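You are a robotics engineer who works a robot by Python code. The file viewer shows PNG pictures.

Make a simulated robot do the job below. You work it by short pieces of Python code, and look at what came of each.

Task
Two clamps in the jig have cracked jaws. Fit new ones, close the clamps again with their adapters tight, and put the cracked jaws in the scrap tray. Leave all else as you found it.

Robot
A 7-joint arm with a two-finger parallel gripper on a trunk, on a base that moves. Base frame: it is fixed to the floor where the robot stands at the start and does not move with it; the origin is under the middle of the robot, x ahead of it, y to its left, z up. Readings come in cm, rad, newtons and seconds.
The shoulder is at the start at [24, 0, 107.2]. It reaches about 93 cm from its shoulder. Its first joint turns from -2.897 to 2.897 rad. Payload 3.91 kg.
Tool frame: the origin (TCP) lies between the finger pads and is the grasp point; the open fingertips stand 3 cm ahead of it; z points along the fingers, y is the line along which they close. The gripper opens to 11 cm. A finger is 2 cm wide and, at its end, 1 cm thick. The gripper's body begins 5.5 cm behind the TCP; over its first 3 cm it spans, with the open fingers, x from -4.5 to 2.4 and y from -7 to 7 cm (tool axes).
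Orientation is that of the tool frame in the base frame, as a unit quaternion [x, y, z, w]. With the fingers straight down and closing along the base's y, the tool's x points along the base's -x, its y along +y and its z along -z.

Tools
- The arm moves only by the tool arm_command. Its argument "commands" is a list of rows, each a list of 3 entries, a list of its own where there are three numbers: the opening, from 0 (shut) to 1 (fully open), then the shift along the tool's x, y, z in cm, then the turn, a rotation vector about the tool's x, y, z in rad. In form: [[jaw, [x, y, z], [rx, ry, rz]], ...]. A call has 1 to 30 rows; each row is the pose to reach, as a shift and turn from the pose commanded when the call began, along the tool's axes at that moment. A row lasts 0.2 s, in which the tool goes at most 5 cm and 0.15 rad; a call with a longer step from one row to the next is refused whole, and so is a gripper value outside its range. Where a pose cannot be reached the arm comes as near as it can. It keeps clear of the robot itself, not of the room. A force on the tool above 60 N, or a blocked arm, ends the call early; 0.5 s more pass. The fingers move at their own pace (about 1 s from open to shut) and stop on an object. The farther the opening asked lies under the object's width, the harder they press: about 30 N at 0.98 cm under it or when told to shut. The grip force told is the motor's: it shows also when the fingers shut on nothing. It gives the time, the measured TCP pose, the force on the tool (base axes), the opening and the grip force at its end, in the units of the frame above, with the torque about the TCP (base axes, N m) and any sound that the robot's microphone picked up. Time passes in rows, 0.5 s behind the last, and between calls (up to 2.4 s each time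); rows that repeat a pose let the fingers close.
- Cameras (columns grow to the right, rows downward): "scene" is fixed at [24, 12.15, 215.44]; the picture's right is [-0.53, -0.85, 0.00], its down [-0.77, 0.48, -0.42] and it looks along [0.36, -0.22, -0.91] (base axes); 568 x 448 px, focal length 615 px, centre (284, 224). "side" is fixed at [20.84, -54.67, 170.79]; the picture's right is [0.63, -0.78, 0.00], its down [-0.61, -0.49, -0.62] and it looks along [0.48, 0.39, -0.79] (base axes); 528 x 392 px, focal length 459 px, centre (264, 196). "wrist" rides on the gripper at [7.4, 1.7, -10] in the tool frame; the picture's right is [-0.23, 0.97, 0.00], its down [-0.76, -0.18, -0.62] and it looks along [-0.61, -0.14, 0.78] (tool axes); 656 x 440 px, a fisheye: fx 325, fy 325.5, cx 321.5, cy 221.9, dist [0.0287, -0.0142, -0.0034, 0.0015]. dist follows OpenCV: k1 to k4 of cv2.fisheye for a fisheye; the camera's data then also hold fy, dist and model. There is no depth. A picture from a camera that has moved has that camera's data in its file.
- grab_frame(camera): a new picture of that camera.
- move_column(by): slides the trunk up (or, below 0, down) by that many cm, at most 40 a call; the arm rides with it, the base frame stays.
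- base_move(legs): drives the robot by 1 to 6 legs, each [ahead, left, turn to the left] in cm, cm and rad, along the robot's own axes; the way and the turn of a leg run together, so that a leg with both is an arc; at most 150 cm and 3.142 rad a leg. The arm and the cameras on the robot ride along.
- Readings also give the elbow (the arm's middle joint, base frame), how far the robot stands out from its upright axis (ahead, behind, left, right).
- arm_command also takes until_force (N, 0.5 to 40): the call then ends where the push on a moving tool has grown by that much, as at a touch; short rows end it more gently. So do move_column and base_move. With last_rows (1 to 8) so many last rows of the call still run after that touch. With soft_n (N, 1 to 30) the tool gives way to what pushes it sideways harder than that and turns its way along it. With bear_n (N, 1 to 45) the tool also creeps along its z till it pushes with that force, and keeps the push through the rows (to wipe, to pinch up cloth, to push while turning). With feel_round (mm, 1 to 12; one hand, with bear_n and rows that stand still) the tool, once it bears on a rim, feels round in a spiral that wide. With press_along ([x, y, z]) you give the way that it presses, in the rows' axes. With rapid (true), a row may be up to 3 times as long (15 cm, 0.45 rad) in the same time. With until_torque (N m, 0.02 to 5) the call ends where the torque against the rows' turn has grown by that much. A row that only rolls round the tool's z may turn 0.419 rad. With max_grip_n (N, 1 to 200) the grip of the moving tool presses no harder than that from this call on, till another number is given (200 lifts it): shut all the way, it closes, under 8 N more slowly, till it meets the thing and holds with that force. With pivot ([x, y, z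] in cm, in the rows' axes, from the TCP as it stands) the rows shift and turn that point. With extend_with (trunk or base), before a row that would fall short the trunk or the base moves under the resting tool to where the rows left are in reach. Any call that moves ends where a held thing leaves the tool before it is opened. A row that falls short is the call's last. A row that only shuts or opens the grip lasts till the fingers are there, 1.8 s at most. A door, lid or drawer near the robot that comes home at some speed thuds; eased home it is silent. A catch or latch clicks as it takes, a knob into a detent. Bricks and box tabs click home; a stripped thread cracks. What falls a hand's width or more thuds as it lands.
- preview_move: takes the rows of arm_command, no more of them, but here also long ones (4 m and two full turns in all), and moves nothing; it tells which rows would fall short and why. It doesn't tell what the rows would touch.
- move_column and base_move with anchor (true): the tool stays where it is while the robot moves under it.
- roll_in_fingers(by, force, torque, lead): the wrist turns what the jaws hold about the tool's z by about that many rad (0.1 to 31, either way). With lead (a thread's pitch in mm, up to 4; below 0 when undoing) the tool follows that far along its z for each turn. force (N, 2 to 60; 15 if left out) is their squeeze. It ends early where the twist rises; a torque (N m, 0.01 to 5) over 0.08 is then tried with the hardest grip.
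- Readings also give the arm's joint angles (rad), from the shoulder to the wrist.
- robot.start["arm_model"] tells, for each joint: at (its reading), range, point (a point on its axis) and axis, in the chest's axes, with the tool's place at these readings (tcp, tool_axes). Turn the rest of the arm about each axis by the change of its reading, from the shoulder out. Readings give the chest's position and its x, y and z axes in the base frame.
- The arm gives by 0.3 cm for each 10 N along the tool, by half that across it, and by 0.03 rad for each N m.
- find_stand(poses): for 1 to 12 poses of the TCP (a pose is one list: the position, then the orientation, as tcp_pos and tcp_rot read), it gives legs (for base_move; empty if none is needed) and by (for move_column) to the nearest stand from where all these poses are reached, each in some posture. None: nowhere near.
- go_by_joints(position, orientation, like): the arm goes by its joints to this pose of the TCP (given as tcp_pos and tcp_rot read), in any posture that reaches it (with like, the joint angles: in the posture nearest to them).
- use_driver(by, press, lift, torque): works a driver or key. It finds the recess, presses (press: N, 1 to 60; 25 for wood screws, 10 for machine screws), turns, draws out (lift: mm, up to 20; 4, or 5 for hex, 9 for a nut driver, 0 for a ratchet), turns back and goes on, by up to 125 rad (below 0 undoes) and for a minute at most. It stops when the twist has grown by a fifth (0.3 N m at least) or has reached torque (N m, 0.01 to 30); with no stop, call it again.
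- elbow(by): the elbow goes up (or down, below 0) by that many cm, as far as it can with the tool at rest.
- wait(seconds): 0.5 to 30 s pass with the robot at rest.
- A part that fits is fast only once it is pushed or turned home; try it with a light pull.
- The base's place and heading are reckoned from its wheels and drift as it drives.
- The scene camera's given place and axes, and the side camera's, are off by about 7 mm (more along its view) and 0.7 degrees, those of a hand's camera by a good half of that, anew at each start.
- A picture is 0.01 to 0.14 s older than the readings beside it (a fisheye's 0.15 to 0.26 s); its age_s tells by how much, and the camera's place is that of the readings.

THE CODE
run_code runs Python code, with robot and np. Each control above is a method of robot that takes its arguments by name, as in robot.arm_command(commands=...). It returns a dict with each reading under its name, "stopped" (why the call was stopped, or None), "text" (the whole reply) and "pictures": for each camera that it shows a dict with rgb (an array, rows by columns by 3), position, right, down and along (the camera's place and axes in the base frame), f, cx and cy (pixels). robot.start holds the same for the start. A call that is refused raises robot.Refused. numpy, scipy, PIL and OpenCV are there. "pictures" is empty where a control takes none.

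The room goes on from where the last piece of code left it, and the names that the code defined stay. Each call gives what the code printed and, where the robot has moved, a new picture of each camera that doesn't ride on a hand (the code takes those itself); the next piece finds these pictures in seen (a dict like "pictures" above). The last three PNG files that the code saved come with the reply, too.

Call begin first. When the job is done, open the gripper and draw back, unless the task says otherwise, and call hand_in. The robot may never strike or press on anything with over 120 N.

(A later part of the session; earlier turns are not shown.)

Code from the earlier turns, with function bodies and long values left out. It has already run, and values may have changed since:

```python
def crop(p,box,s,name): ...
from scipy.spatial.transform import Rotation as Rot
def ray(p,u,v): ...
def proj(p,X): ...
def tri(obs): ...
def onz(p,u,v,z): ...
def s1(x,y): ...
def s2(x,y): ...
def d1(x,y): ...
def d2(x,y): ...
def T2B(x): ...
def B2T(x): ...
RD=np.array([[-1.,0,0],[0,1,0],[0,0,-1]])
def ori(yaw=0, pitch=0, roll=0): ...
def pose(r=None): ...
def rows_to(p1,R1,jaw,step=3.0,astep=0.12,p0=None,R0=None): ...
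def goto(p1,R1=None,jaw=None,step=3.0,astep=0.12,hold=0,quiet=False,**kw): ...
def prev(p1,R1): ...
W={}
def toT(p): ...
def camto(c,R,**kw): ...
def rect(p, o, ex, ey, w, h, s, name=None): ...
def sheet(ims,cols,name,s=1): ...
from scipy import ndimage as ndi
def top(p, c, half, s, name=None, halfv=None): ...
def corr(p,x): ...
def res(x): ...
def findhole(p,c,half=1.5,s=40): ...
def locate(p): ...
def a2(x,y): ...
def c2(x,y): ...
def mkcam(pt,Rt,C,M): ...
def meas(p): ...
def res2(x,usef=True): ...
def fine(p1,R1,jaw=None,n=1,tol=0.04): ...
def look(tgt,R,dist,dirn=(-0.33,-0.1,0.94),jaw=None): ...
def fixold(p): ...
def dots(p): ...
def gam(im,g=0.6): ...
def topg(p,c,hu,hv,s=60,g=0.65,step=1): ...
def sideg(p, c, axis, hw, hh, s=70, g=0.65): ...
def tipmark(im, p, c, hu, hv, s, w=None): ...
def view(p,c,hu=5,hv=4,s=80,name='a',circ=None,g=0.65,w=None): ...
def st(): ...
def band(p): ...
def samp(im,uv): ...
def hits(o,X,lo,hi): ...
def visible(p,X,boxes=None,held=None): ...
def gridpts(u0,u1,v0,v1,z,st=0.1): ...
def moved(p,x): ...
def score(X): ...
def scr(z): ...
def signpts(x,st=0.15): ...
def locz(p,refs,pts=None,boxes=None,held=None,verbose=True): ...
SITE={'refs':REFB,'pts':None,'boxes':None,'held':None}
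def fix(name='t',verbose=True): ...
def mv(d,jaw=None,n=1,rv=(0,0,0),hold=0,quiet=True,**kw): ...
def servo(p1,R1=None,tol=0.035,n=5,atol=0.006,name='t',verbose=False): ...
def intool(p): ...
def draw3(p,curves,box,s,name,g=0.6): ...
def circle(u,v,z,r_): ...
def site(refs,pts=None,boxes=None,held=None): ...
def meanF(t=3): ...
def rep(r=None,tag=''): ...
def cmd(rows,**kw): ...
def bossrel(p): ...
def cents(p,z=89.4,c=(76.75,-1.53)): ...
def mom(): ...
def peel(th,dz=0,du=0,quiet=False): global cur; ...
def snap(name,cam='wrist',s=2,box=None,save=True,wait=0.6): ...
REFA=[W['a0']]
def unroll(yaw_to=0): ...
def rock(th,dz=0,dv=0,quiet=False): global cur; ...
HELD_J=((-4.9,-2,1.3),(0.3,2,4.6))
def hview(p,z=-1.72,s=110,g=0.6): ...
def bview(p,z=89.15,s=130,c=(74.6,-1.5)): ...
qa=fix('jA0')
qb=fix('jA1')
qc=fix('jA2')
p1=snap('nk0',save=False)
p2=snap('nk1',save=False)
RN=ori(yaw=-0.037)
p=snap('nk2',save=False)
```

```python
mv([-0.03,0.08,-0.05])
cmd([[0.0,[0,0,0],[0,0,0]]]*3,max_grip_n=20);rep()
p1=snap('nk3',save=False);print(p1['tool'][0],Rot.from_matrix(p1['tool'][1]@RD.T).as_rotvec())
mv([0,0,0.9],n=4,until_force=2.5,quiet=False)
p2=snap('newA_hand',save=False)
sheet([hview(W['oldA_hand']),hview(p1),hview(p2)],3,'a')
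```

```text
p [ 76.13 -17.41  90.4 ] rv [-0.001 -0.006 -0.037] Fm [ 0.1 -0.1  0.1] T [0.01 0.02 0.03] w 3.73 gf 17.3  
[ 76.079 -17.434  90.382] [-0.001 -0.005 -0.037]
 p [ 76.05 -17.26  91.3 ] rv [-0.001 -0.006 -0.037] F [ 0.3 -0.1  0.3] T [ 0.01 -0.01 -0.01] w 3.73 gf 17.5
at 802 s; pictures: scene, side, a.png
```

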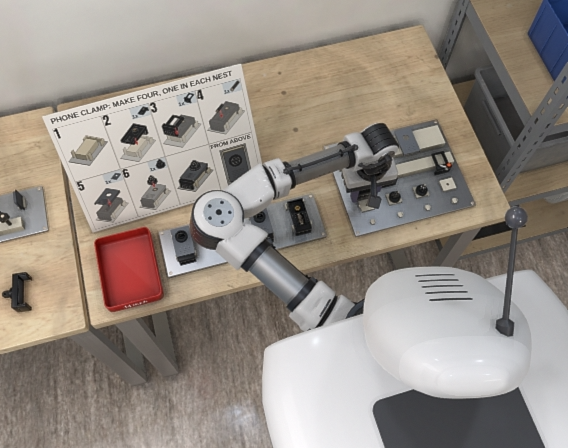

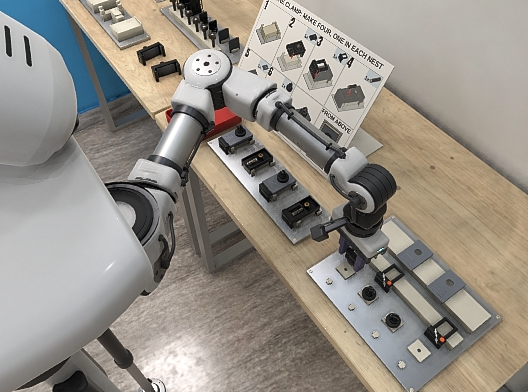

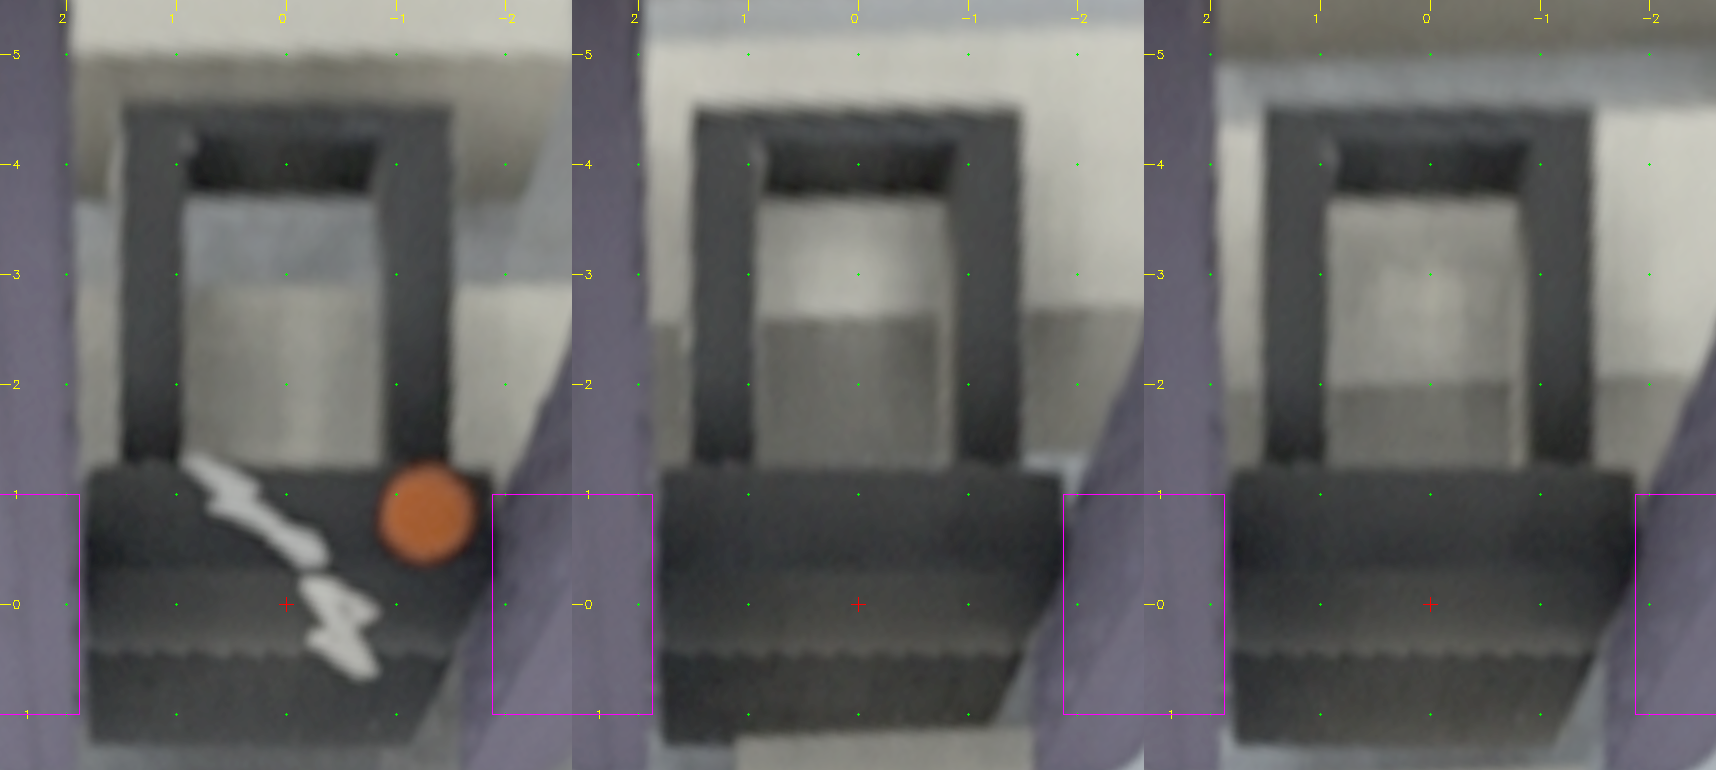

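```python
mv([0,0,6.5],n=3)
goto([73,0,98.5],ori(),quiet=True)
goto([71.0,16.45,97.5],ori(),quiet=True)
for k in('jA0','jA1','jA2','jA3','jA4'):W[k]['held']=HELD_J
site([W['jA_pre'],W['jA1']],held=HELD_J)
RL=Rot.from_rotvec([-0.003,0,0.001]).as_matrix()@RD
goto([71.0,16.45,94.5],ori(),quiet=True)
q=servo([71.0,16.45,94.3],RL,n=2,atol=0.012);rep()
mv([0,0,-2.2],n=8,until_force=2)
q=servo([71.16,16.45,92.0],RL,n=5,name='nA3',atol=0.009);rep()
sheet([bview(W['jA3'],89.0,c=(74.6,16.45)),bview(q,89.0,c=(74.6,16.45))],2,'a')
```

```text
servo 1 [70.982 16.478 94.295] [ 0.004 -0.002 -0.008] cc 0.95
 p [70.93 16.42 94.2 ] rv [ 0.001  0.008 -0.007] Fm [-0.2 -0.2  0.1] T [0.01 0.   0.  ] w 3.73 gf 17.3  
servo 3 [71.156 16.425 91.976] [ 0.002  0.003 -0.009] cc 0.98
 p [71.11 16.34 91.89] rv [ 0.     0.01  -0.007] Fm [-0.   0.1 -0.2] T [ 0.02 -0.   -0.01] w 3.73 gf 17.1
at 814 s; pictures: scene, side, a.png
```

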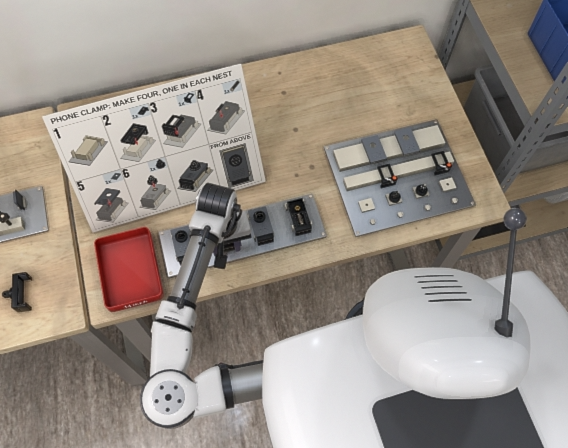

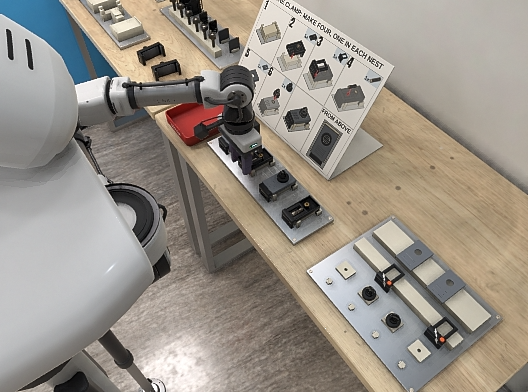

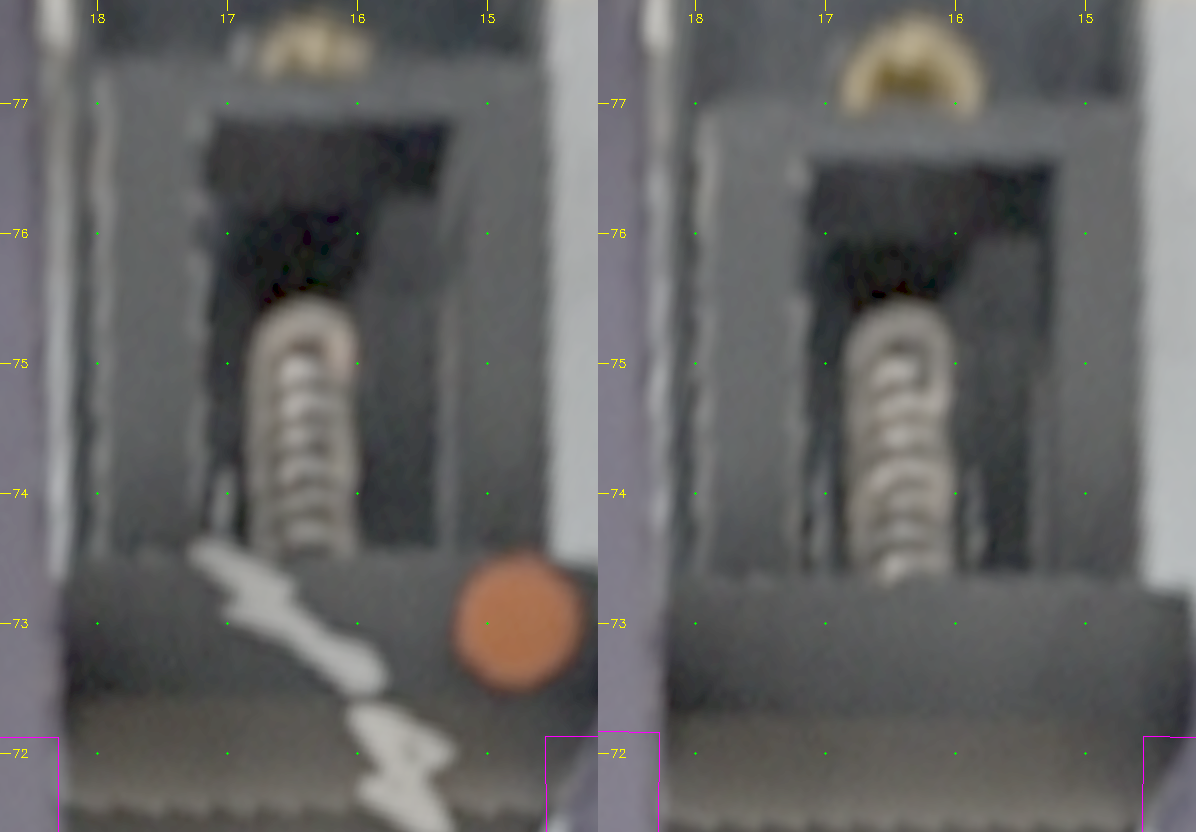

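```python
mv([0,0.02,-0.35],rv=[0,0,0.008],n=3,until_force=2,quiet=False);q1=fix('nA2')
mv([0,0,-1.1],n=11,until_force=2,quiet=False);q2=fix('nA1');rep()
sheet([bview(x,89.0,c=(74.6,16.45)) for x in(W['jA0'],q1,q2)],3,'a')
```

```text
p [71.1  16.41 91.64] rv [0.001 0.006 0.001] F [0.5 0.1 0.3] T [-0.01  0.02  0.  ] w 3.73 gf 17.3  
loc [71.119 16.438 91.62 ] [-0.001  0.005  0.001] d [-0.001  0.059  0.058] n 25000 cc 0.99
 p [71.06 16.41 90.79] rv [0.001 0.006 0.001] F [-0.  -0.2  0.2] T [-0.03 -0.02  0.01] w 3.73 gf 17.2 STOP stopped in row 9: the force on the tool changed by as much a 
loc [71.207 16.456 90.861] [-0.001  0.008  0.001] d [ 0.025  0.024 -0.001] n 25000 cc 0.99
 p [71.06 16.4  90.79] rv [0.001 0.006 0.001] Fm [ 0.4 -0.1 -0. ] T [-0.01 -0.   -0.01] w 3.73 gf 17.9
at 819 s; pictures: scene, side, a.png
```

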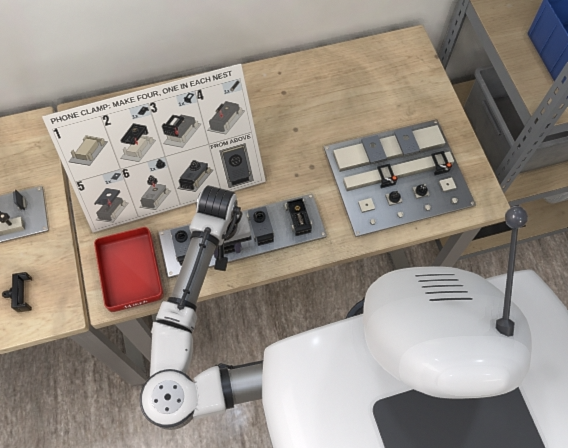

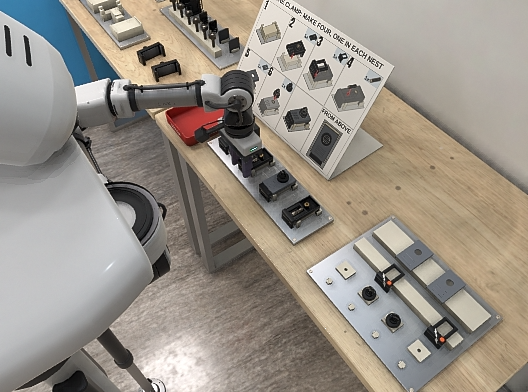

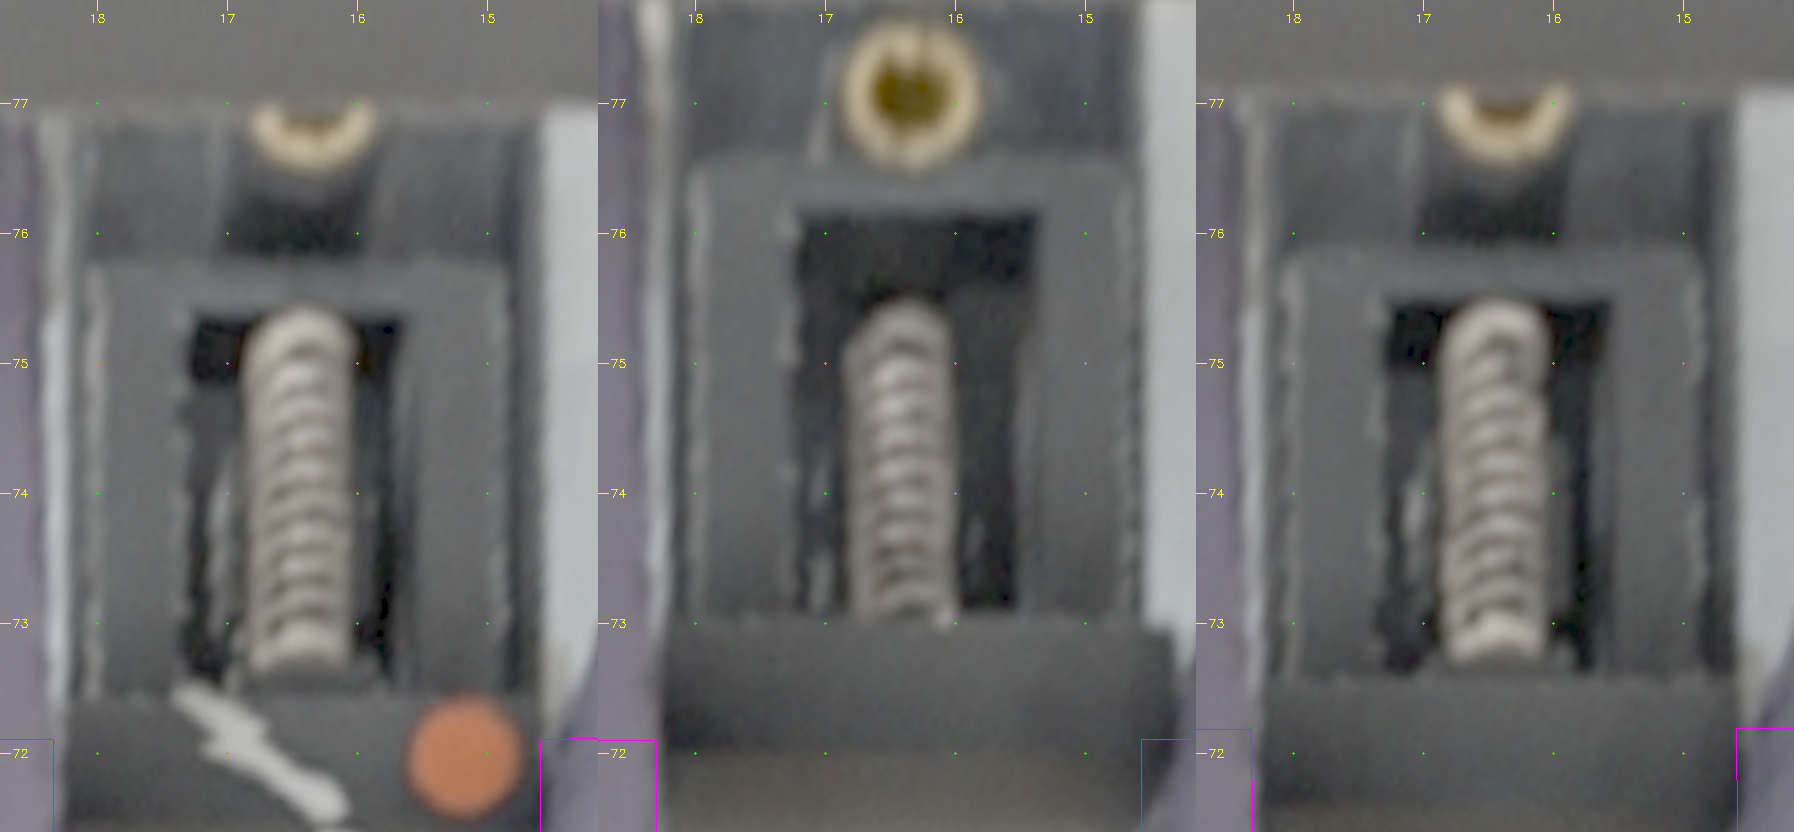

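```python
cmd([[0.44,[0,0,0],[0,0,0]]]*2);rep()
mv([0,0,3.5],n=4)
site(REFA)
goto([79.3,14.8,94],ori(),jaw=0.7,quiet=True);mv([0,0,-0.3]);q1=fix('inA2')
sheet([view(x,[75.3,16.4,89.05],hu=4.5,hv=3,s=120,name=None,g=0.45) for x in(W['inA1'],q1)],2,'a')
mv([0,0,4],n=2)
goto([78,-5,98],ori(),jaw=0.48,quiet=True)
goto([88.4,-32.5,97],ori(),quiet=True)
goto([88.4,-32.5,93.8],ori(),step=2,quiet=True)
p=snap('t',save=False);print(p['tool'][0]);view(p,[87.5,-32.5,88.5],hu=4.5,hv=3.5,s=100,name='b')
```

```text
p [71.06 16.4  90.79] rv [0.001 0.006 0.001] Fm [ 0.1  0.1 -0.1] T [-0.03 -0.02  0.  ] w 4.86 gf 0.1  
loc [79.528 15.083 93.756] [-0.002  0.012 -0.002] d [ 0.115  0.005 -0.046] n 25000 cc 0.87
[ 88.57  -32.565  93.885]
at 830 s; pictures: scene, side, a.png, b.png
```

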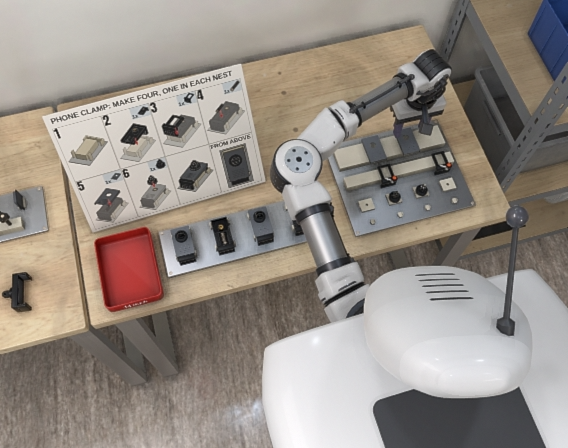

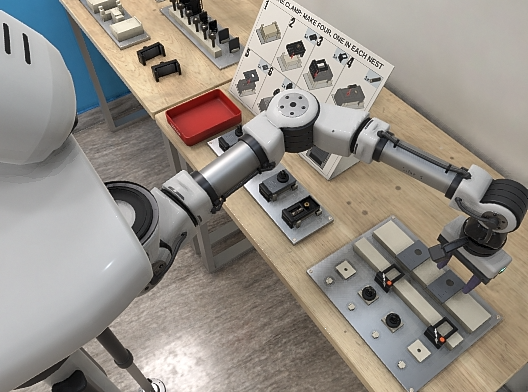

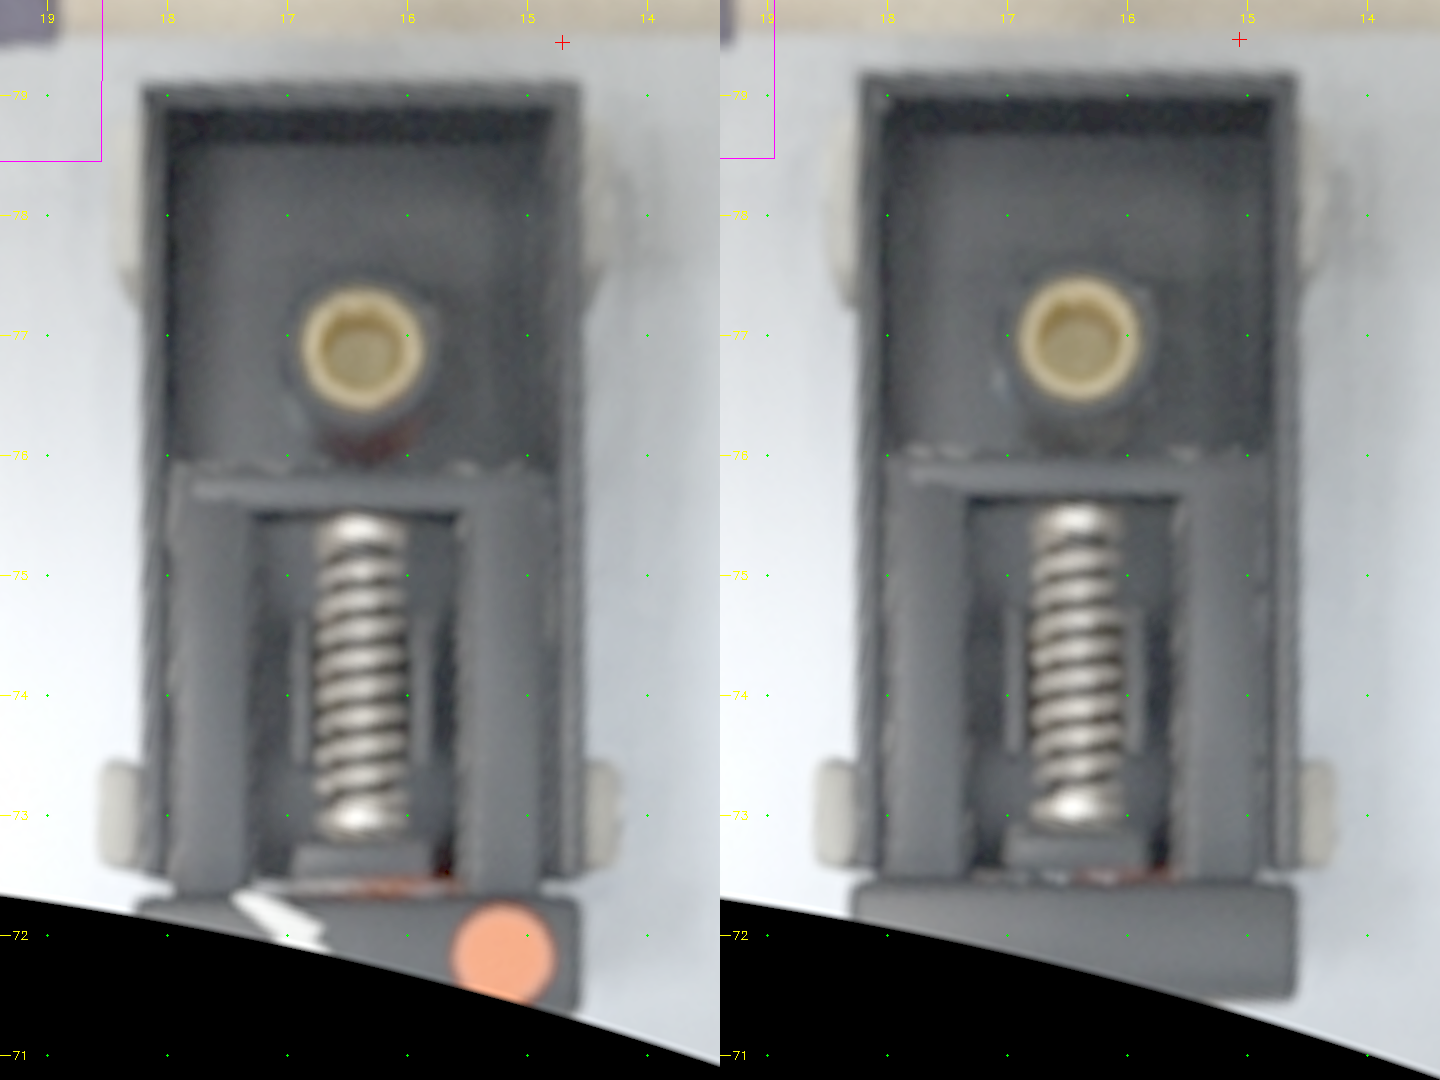

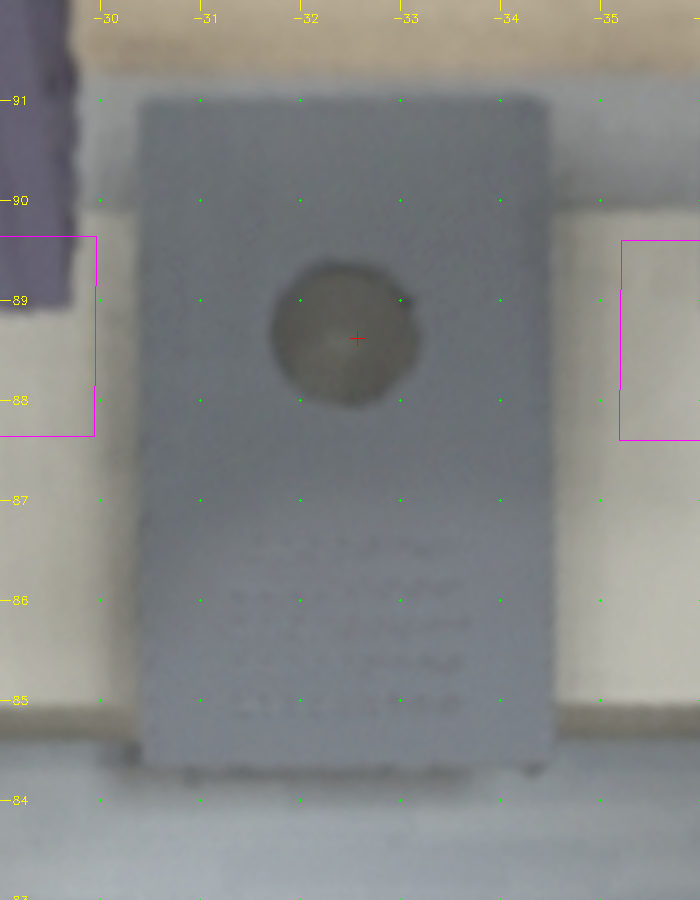

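```python
fine([88.3,-32.45,92.2],ori())
mv([0,0,-1.35],n=6,until_force=2.5)
p=snap('t',save=False);print(p['tool'][0],Rot.from_matrix(p['tool'][1]@RD.T).as_rotvec())
def cview(p,z=-2.29,s=90):return view(intool(p),[-0.6,0,z],hu=4.2,hv=2.8,s=s,name=None)
sheet([cview(W['cvA_put']),cview(p)],2,'a')
```

```text
[ 88.137 -32.41   90.934] [ 0.    -0.001  0.002]
at 833 s; pictures: scene, side, a.png
```

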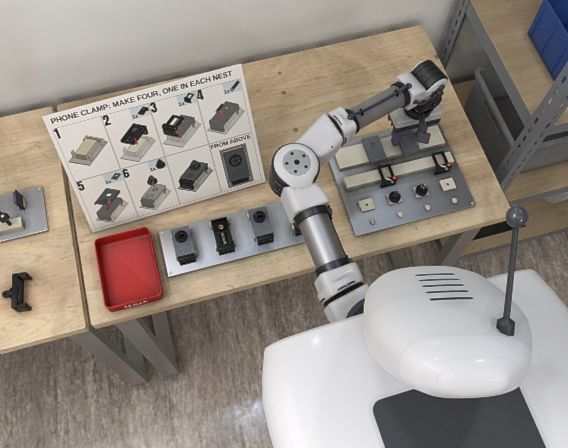

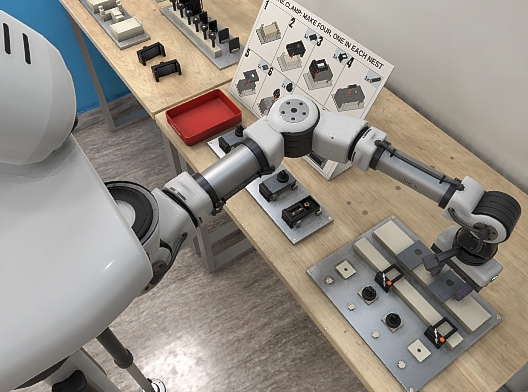

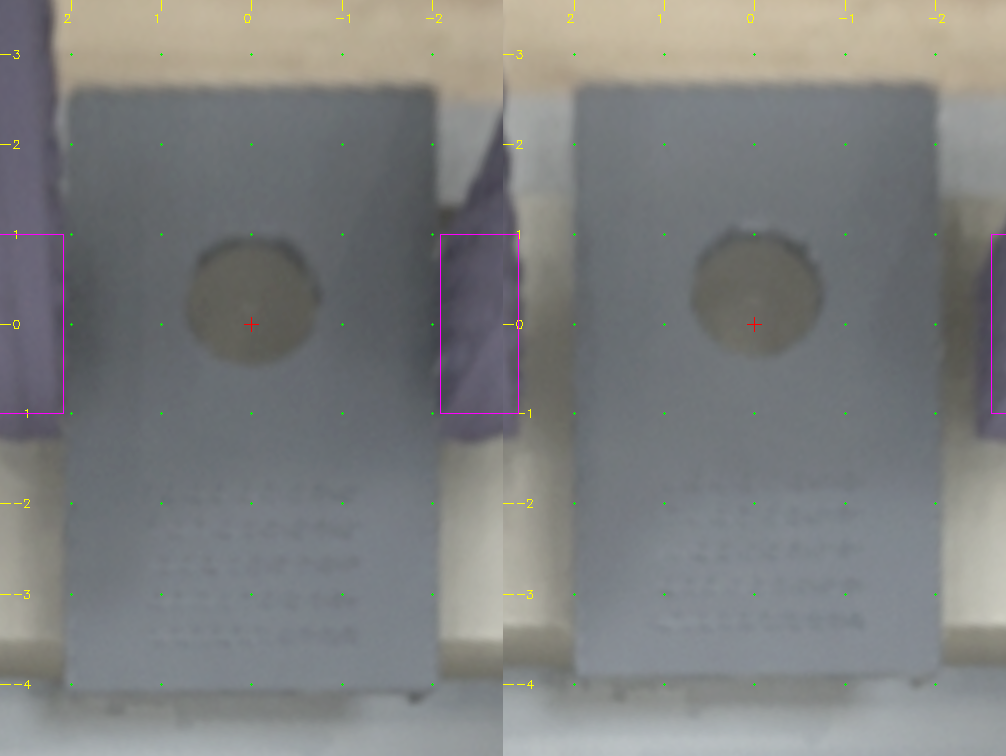

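```python
mv([0.17,-0.02,-0.12])
cmd([[0.0,[0,0,0],[0,0,0]]]*3,max_grip_n=25);rep()
mv([0,0,0.5],n=2,until_force=3);ph=snap('cvA_hand',save=False)
def covfit(p,z=-2.29):
    q=intool(p);s=50
    def prof(P0,d,n,L=0.35):
        # mean gradient profile across an edge: P0 points on the nominal edge, d outward
        t=np.arange(-L,L,0.01);X=P0[:,None,:]+t[None,:,None]*np.array(d)
        g_=np.stack([samp(p['rgb'][...,c].astype(float),proj(q,X.reshape(-1,3))).reshape(len(P0),-1).mean(0) for c in range(3)],1)
        gr=np.linalg.norm(np.gradient(ndi.gaussian_filter1d(g_,2,axis=0),axis=0),axis=1);gr=np.clip(gr-gr.max()*0.6,0,None);return (gr*t).sum()/gr.sum()
    def ln(a,b):return np.linspace(a,b,30)
    rear=2.65+prof(ln([2.65,-1.5,z],[2.65,1.5,z]),[1,0,0],0);front=-4.05-prof(ln([-4.05,-1.5,z],[-4.05,1.5,z]),[-1,0,0],0)
    l=2.07+prof(ln([-3.3,2.07,z],[-1.8,2.07,z]),[0,1,0],0,0.25);r_=-2.07-prof(ln([-3.3,-2.07,z],[-1.8,-2.07,z]),[0,-1,0],0,0.25)
    return np.array([rear,front,l,r_,rear-front,l-r_])
for k in('cA0','cvA_put','cvA_hand','cB0','cvB_put'):print(k,covfit(W[k]))
sheet([cview(W['cvA_put']),cview(ph)],2,'a')
```

```text
p [ 88.34 -32.31  90.86] rv [0.    0.    0.001] Fm [-0.1  0.  -0.1] T [-0.02 -0.02  0.01] w 4.16 gf 23.4  
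cA0 [ 2.647 -4.073  2.086 -2.091  6.72   4.177]
cvA_put [ 2.655 -4.056  2.117 -2.096  6.711  4.213]
cvA_hand [ 2.574 -4.089  2.157 -2.067  6.663  4.224]
cB0 [ 2.811 -3.923  2.101 -2.109  6.734  4.209]
cvB_put [ 2.814 -4.125  2.115 -2.109  6.939  4.223]
at 837 s; pictures: scene, side, a.png
```

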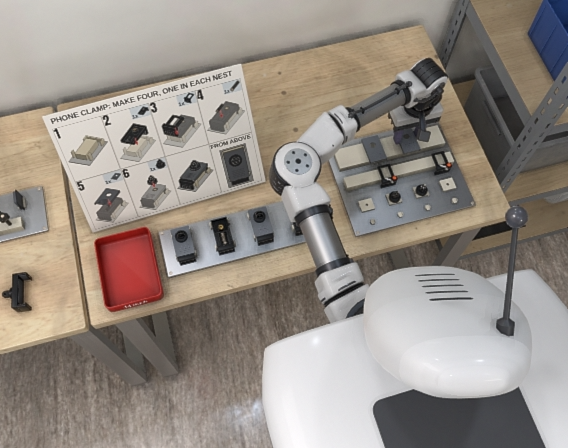

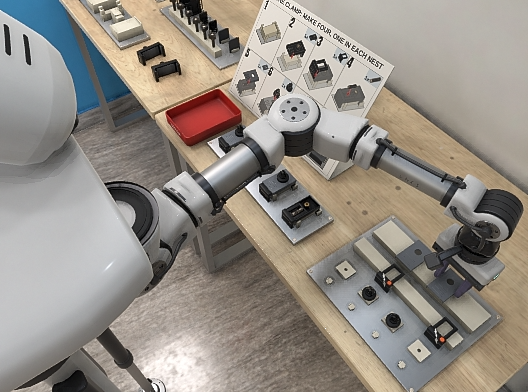

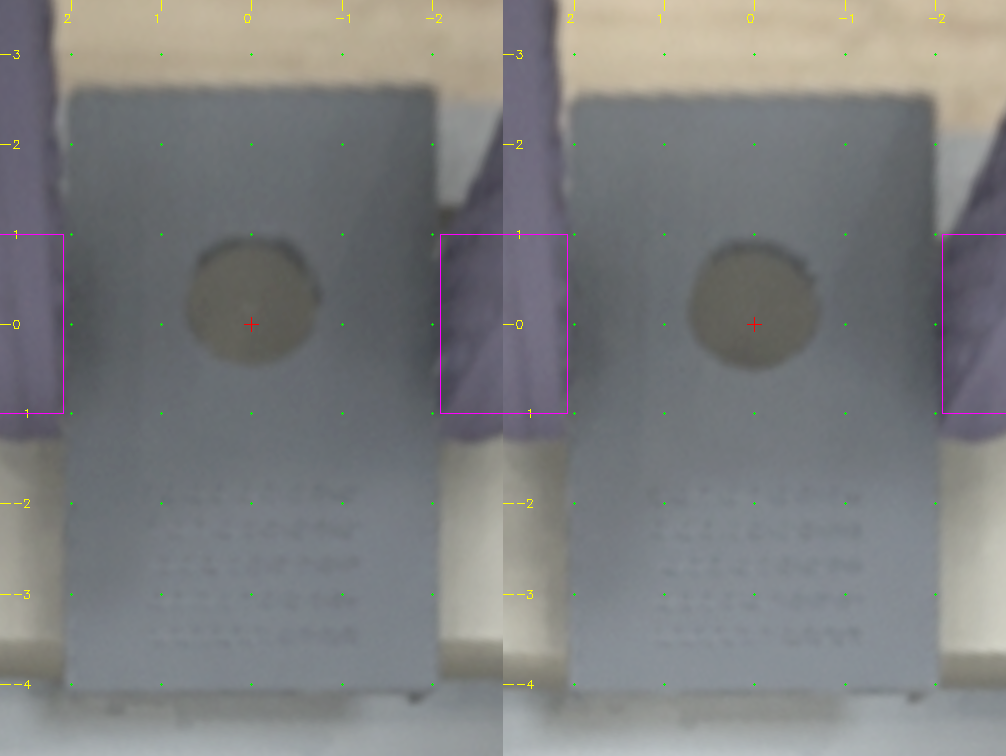

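```python
def brass(p,z,c):
    im=top(p,[c[0],c[1],z],1.0,100).astype(float);yy,xx=np.mgrid[:200,:200]
    wb=np.clip((im[...,0]-im[...,2]-12)/14,0,1)*(im[...,1]>0.75*im[...,0])*(np.hypot(yy-100,xx-100)<85)
    wb=np.maximum(wb,ndi.binary_fill_holes(wb>0.5))
    return np.array([c[0]+1-((wb*yy).sum()/wb.sum()+.5)/100,c[1]+1-((wb*xx).sum()/wb.sum()+.5)/100])
mv([0,0,6.5],n=3)
goto([78,-5,98.5],ori(),quiet=True)
goto([80,16.38,97.5],ori(),quiet=True)
HELD_CV2=((-3,-2.3,2),(4.4,2.3,3.4))
for k in('cA0','cA2','cA3'):W[k]['held']=HELD_CV2
site(REFA+[W['cA3']],held=HELD_CV2)
goto([80.3,16.38,94.3],ori(),quiet=True);q=fix('t');print(brass(q,89.3,(76.85,16.38)),brass(W['inA2'],89.3,(76.85,16.38)),brass(W['cA0'],89.3,(76.8,16.38)),brass(W['cA_above'],89.3,(76.8,16.38)))
view(q,[75.3,16.4,89.3],hu=4.5,hv=3,s=100,name='a',g=0.5)
```

```text
loc [80.514 16.815 94.303] [ 0.003  0.001 -0.004] d [0.089 0.161 0.052] n 25000 cc 0.83
[76.779 16.45 ] [76.895 16.412] [76.756 16.394] [76.773 16.349]
at 843 s; pictures: scene, side, a.png
```

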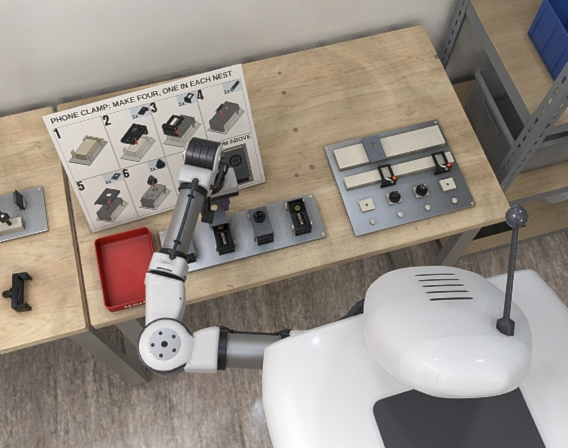

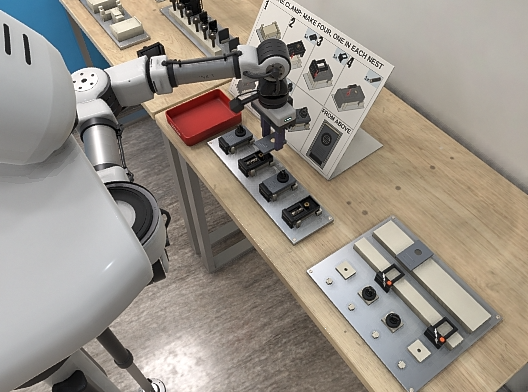

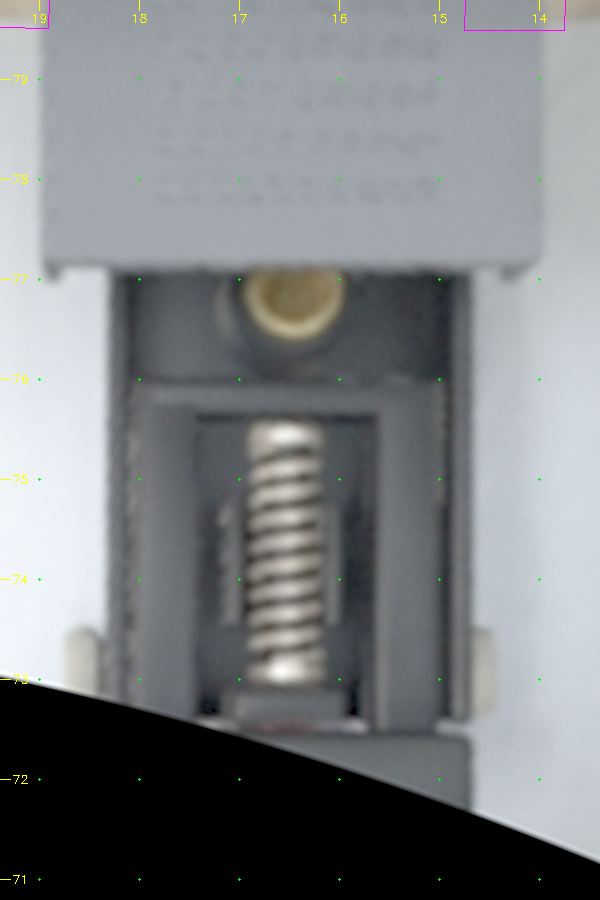

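```python
site([W['cA0'],W['cA2'],W['cA3']],held=HELD_CV2)
goto([76.55,16.38,94],ori(),quiet=True)
q=servo([76.55,16.38,92.8],ori(),n=5,name='pA0');rep()
mv([0,0,-1.4],n=14,until_force=2,quiet=False);q1=fix('pA1')
sheet([draw3(x,[],(220,10,420,240),2.8,None) for x in(q,q1,W['cA0'])],3,'b')
```

```text
servo 5 [76.595 16.359 92.831] [-0.004  0.005  0.001] cc 0.97
 p [76.49 16.27 92.79] rv [-0.001  0.004  0.001] Fm [-0.2 -0.1 -0.2] T [-0.04 -0.02  0.03] w 4.16 gf 24.2  
  >> ['heard: snap'] 853.6
 p [76.48 16.44 91.77] rv [-0.001  0.004  0.001] F [-0.8  0.2 -0.1] T [ 0.02 -0.01  0.03] w 4.16 gf 23.8 STOP stopped in row 13: the force on the tool changed by as much  ['heard: snap']
loc [76.534 16.354 91.72 ] [-0.005  0.005  0.   ] d [ 0.07  -0.01  -0.061] n 25000 cc 0.97
at 854 s; pictures: scene, side, b.png
```

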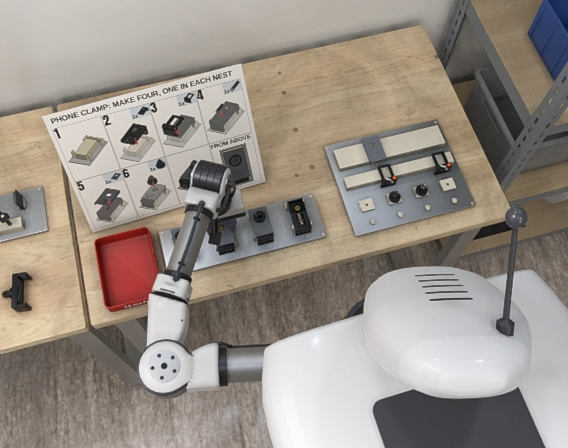

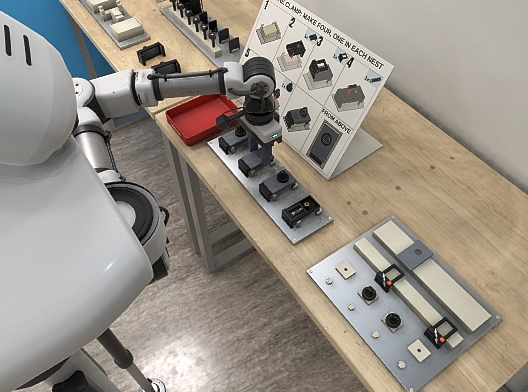

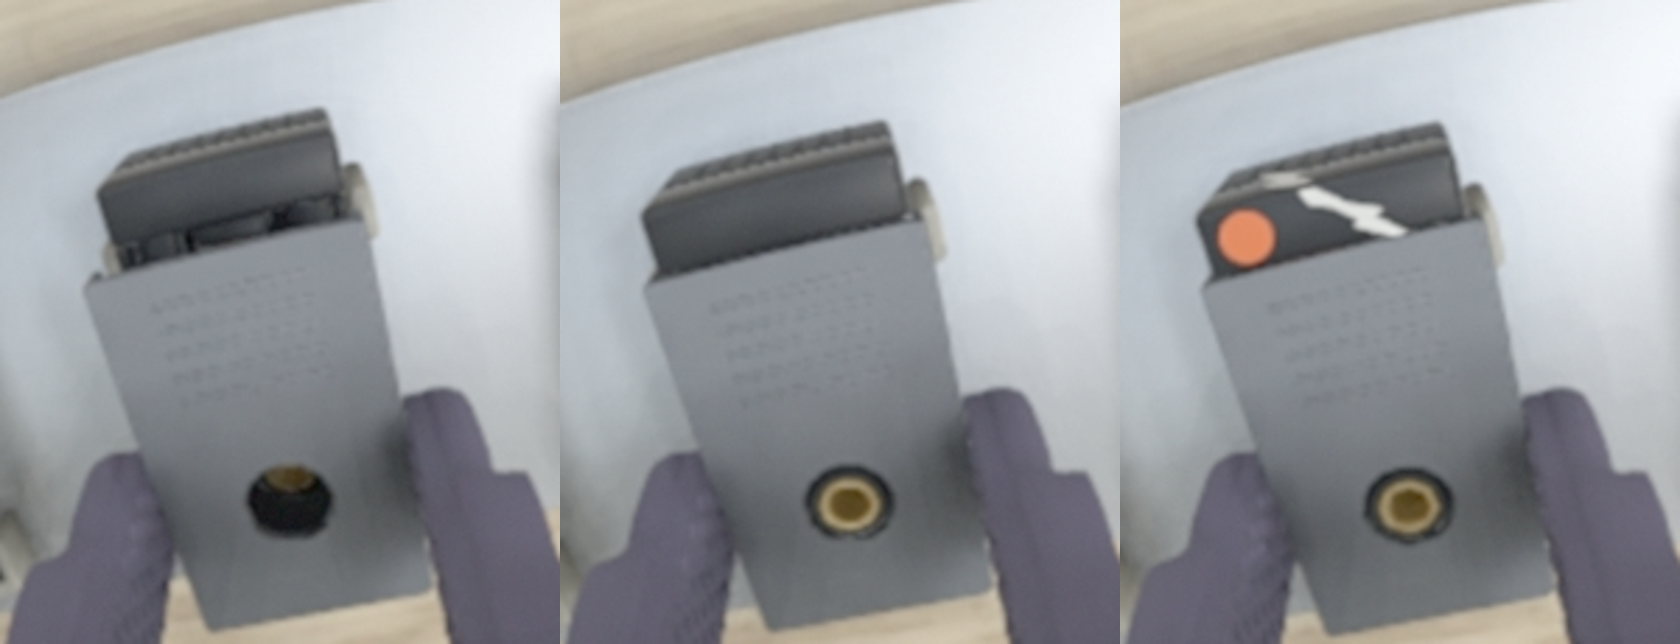

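```python
mv([0,0,-0.5],n=6,until_force=6,quiet=False)
cmd([[0.48,[0,0,0],[0,0,0]]]*2);rep()
site(REFA)
mv([0,0,2],n=2);q=fix('A_closed');print(cents(q,89.3,(76.8,16.36)))
mv([0,0,4.5],n=2)
goto([78,-5,98.5],ori(),quiet=True)
goto([88.2,-24,97],ori(),quiet=True)
goto([88.2,-24,93],ori(),step=2,quiet=True)
fine([88.2,-24.03,92.2],ori())
mv([0,0,-1.35],n=6,until_force=2.5)
p=snap('t',save=False);print(p['tool'][0],Rot.from_matrix(p['tool'][1]@RD.T).as_rotvec());print(covfit(p),covfit(W['cvB_open']))
sheet([cview(W['cvB_put']),cview(p)],2,'a')
```

```text
p [76.47 16.45 91.77] rv [-0.001  0.004  0.001] F [-0.2 -0.8  0.6] T [ 0.02 -0.03  0.01] w 4.16 gf 23.7 STOP stopped in row 5: the force on the tool changed by as much a 
 p [76.47 16.44 91.77] rv [-0.001  0.004  0.001] Fm [ 0.  -0.   0.1] T [-0.01 -0.    0.02] w 5.26 gf 0.0  
loc [76.612 16.403 93.681] [-0.002  0.005  0.001] d [ 0.092 -0.018 -0.024] n 25000 cc 0.97
(array([76.846, 16.351]), array([-0.01,  0.01]), np.float64(0.7278314522638668))
[ 88.215 -24.035  90.791] [ 0.001 -0.004  0.004]
[ 2.785 -4.005  2.145 -2.049  6.79   4.194] [ 2.807 -4.201  2.108 -2.109  7.007  4.217]
at 867 s; pictures: scene, side, a.png
```

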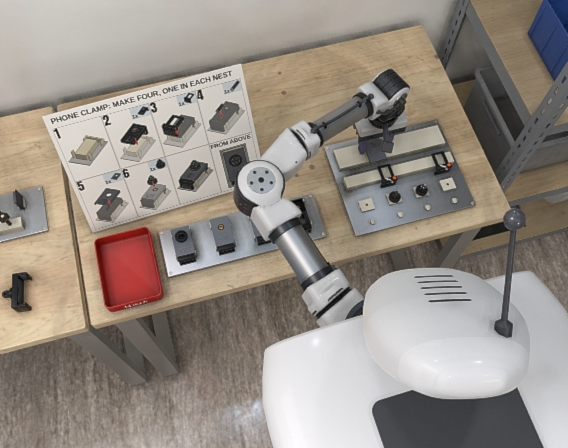

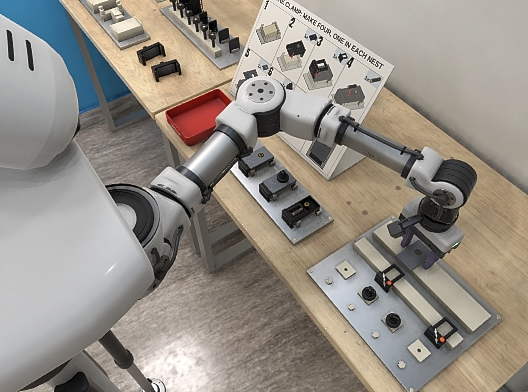

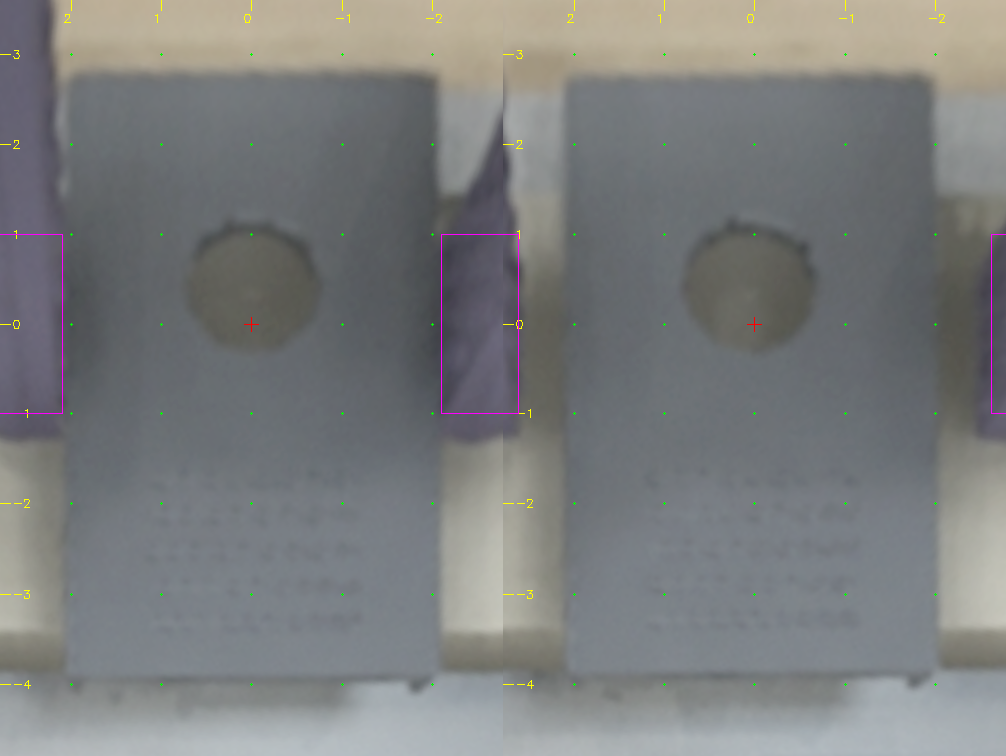

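```python
cmd([[0.0,[0,0,0],[0,0,0]]]*3,max_grip_n=25);rep()
mv([0,0,0.5],n=2,until_force=3);ph=snap('cvB_hand',save=False);print(covfit(ph),covfit(W['cB0']))
for k in('cB0','in1','in2','in3'):print(k,brass(W[k],89.4,(76.78,-1.54)),W[k]['tool'][0])
mv([0,0,6],n=3)
goto([76.35,-1.52,97.5],ori(),quiet=True)
for k in('cB0','cB1','cB2'):W[k]['held']=HELD_CV2
site([W['cB0'],W['cB1'],W['cB2']],held=HELD_CV2)
goto([76.35,-1.52,94],ori(),quiet=True)
q=servo([76.32,-1.54,92.85],ori(),n=5,name='pB0');rep()
sheet([draw3(x,[],(220,10,420,240),2.8,None) for x in(q,W['pA0'],W['cB1'])],3,'b')
```

```text
p [ 88.18 -24.07  90.77] rv [ 0.001 -0.004  0.003] Fm [-0.1 -0.1 -0.2] T [-0.02 -0.02 -0.02] w 4.17 gf 23.2  
[ 2.772 -3.966  2.142 -2.069  6.738  4.21 ] [ 2.811 -3.923  2.101 -2.109  6.734  4.209]
cB0 [76.771 -1.537] [76.326 -1.516 91.675]
in1 [76.7   -1.536] [79.181 -3.083 93.711]
in2 [76.732 -1.536] [76.112 -1.413 93.559]
in3 [76.704 -1.561] [79.376 -3.057 93.521]
servo 1 [76.321 -1.507 92.889] [-0.    -0.005 -0.005] cc 0.98
 p [76.42 -1.61 92.86] rv [ 0.    -0.002 -0.005] Fm [-0.2  0.1 -0.3] T [-0.05 -0.01  0.01] w 4.17 gf 24.0
at 876 s; pictures: scene, side, b.png
```

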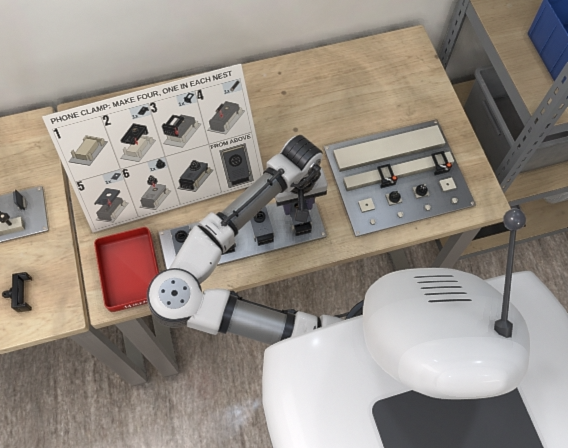

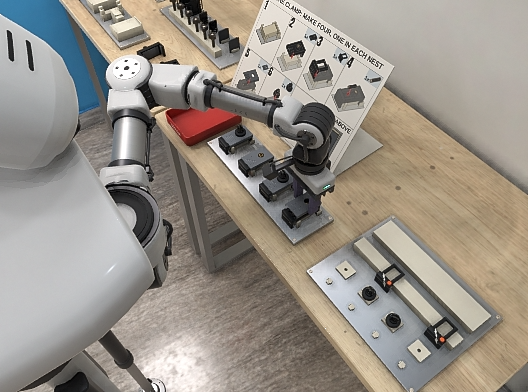

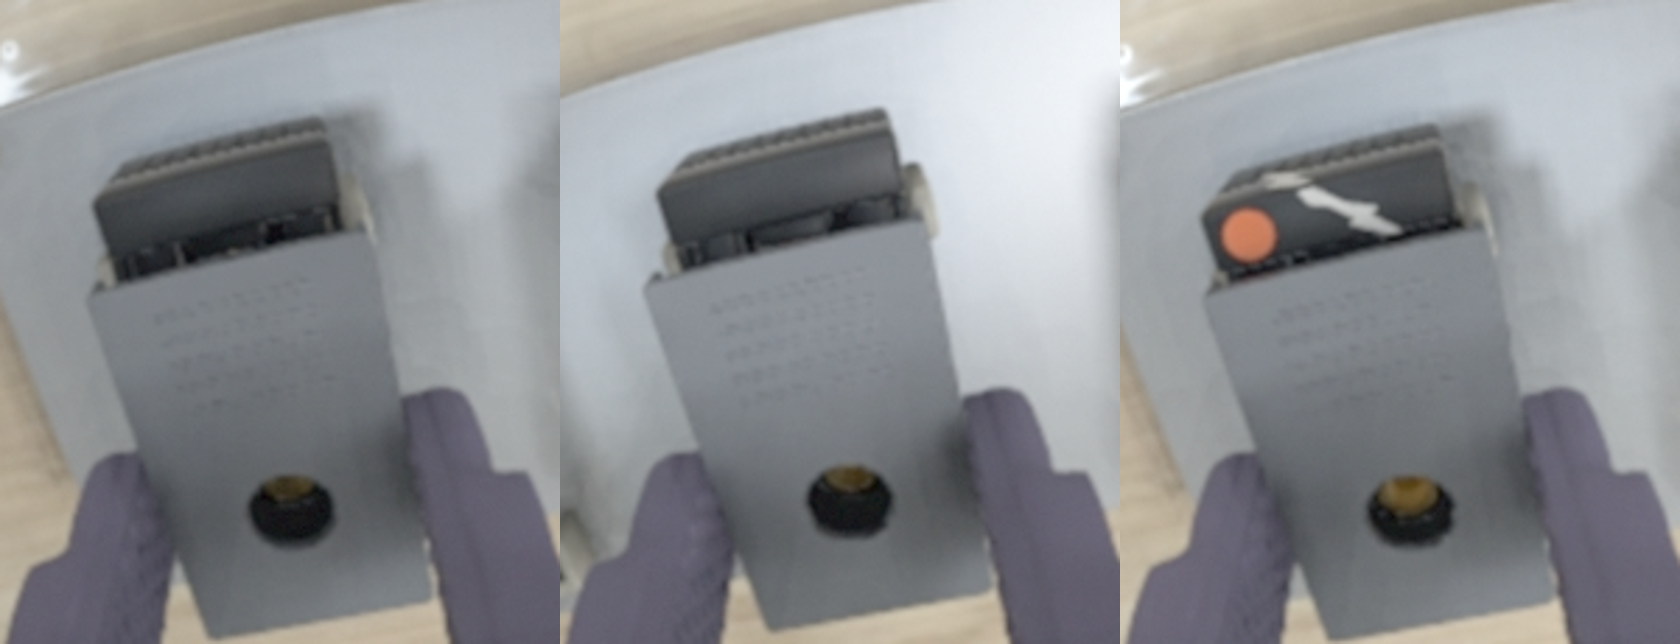

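```python
mv([0.01,-0.06,-0.15]);q=fix()
mv([0,0,-1.4],n=14,until_force=2,quiet=False);q1=fix('pB1')
sheet([draw3(x,[],(220,10,420,240),2.8,None) for x in(q,q1,W['cB0'])],3,'b')
```

```text
loc [76.419 -1.535 92.691] [-0.    -0.005 -0.005] d [-0.024  0.001  0.077] n 25000 cc 0.98
 p [76.53 -1.58 91.81] rv [ 0.    -0.002 -0.005] F [-1.  -0.1  0.6] T [0.02 0.01 0.02] w 4.17 gf 23.7 STOP stopped in row 9: the force on the tool changed by as much a 
loc [76.524 -1.553 92.031] [ 0.    -0.005 -0.005] d [-0.071  0.081  0.124] n 25000 cc 0.98
at 880 s; pictures: scene, side, b.png
```

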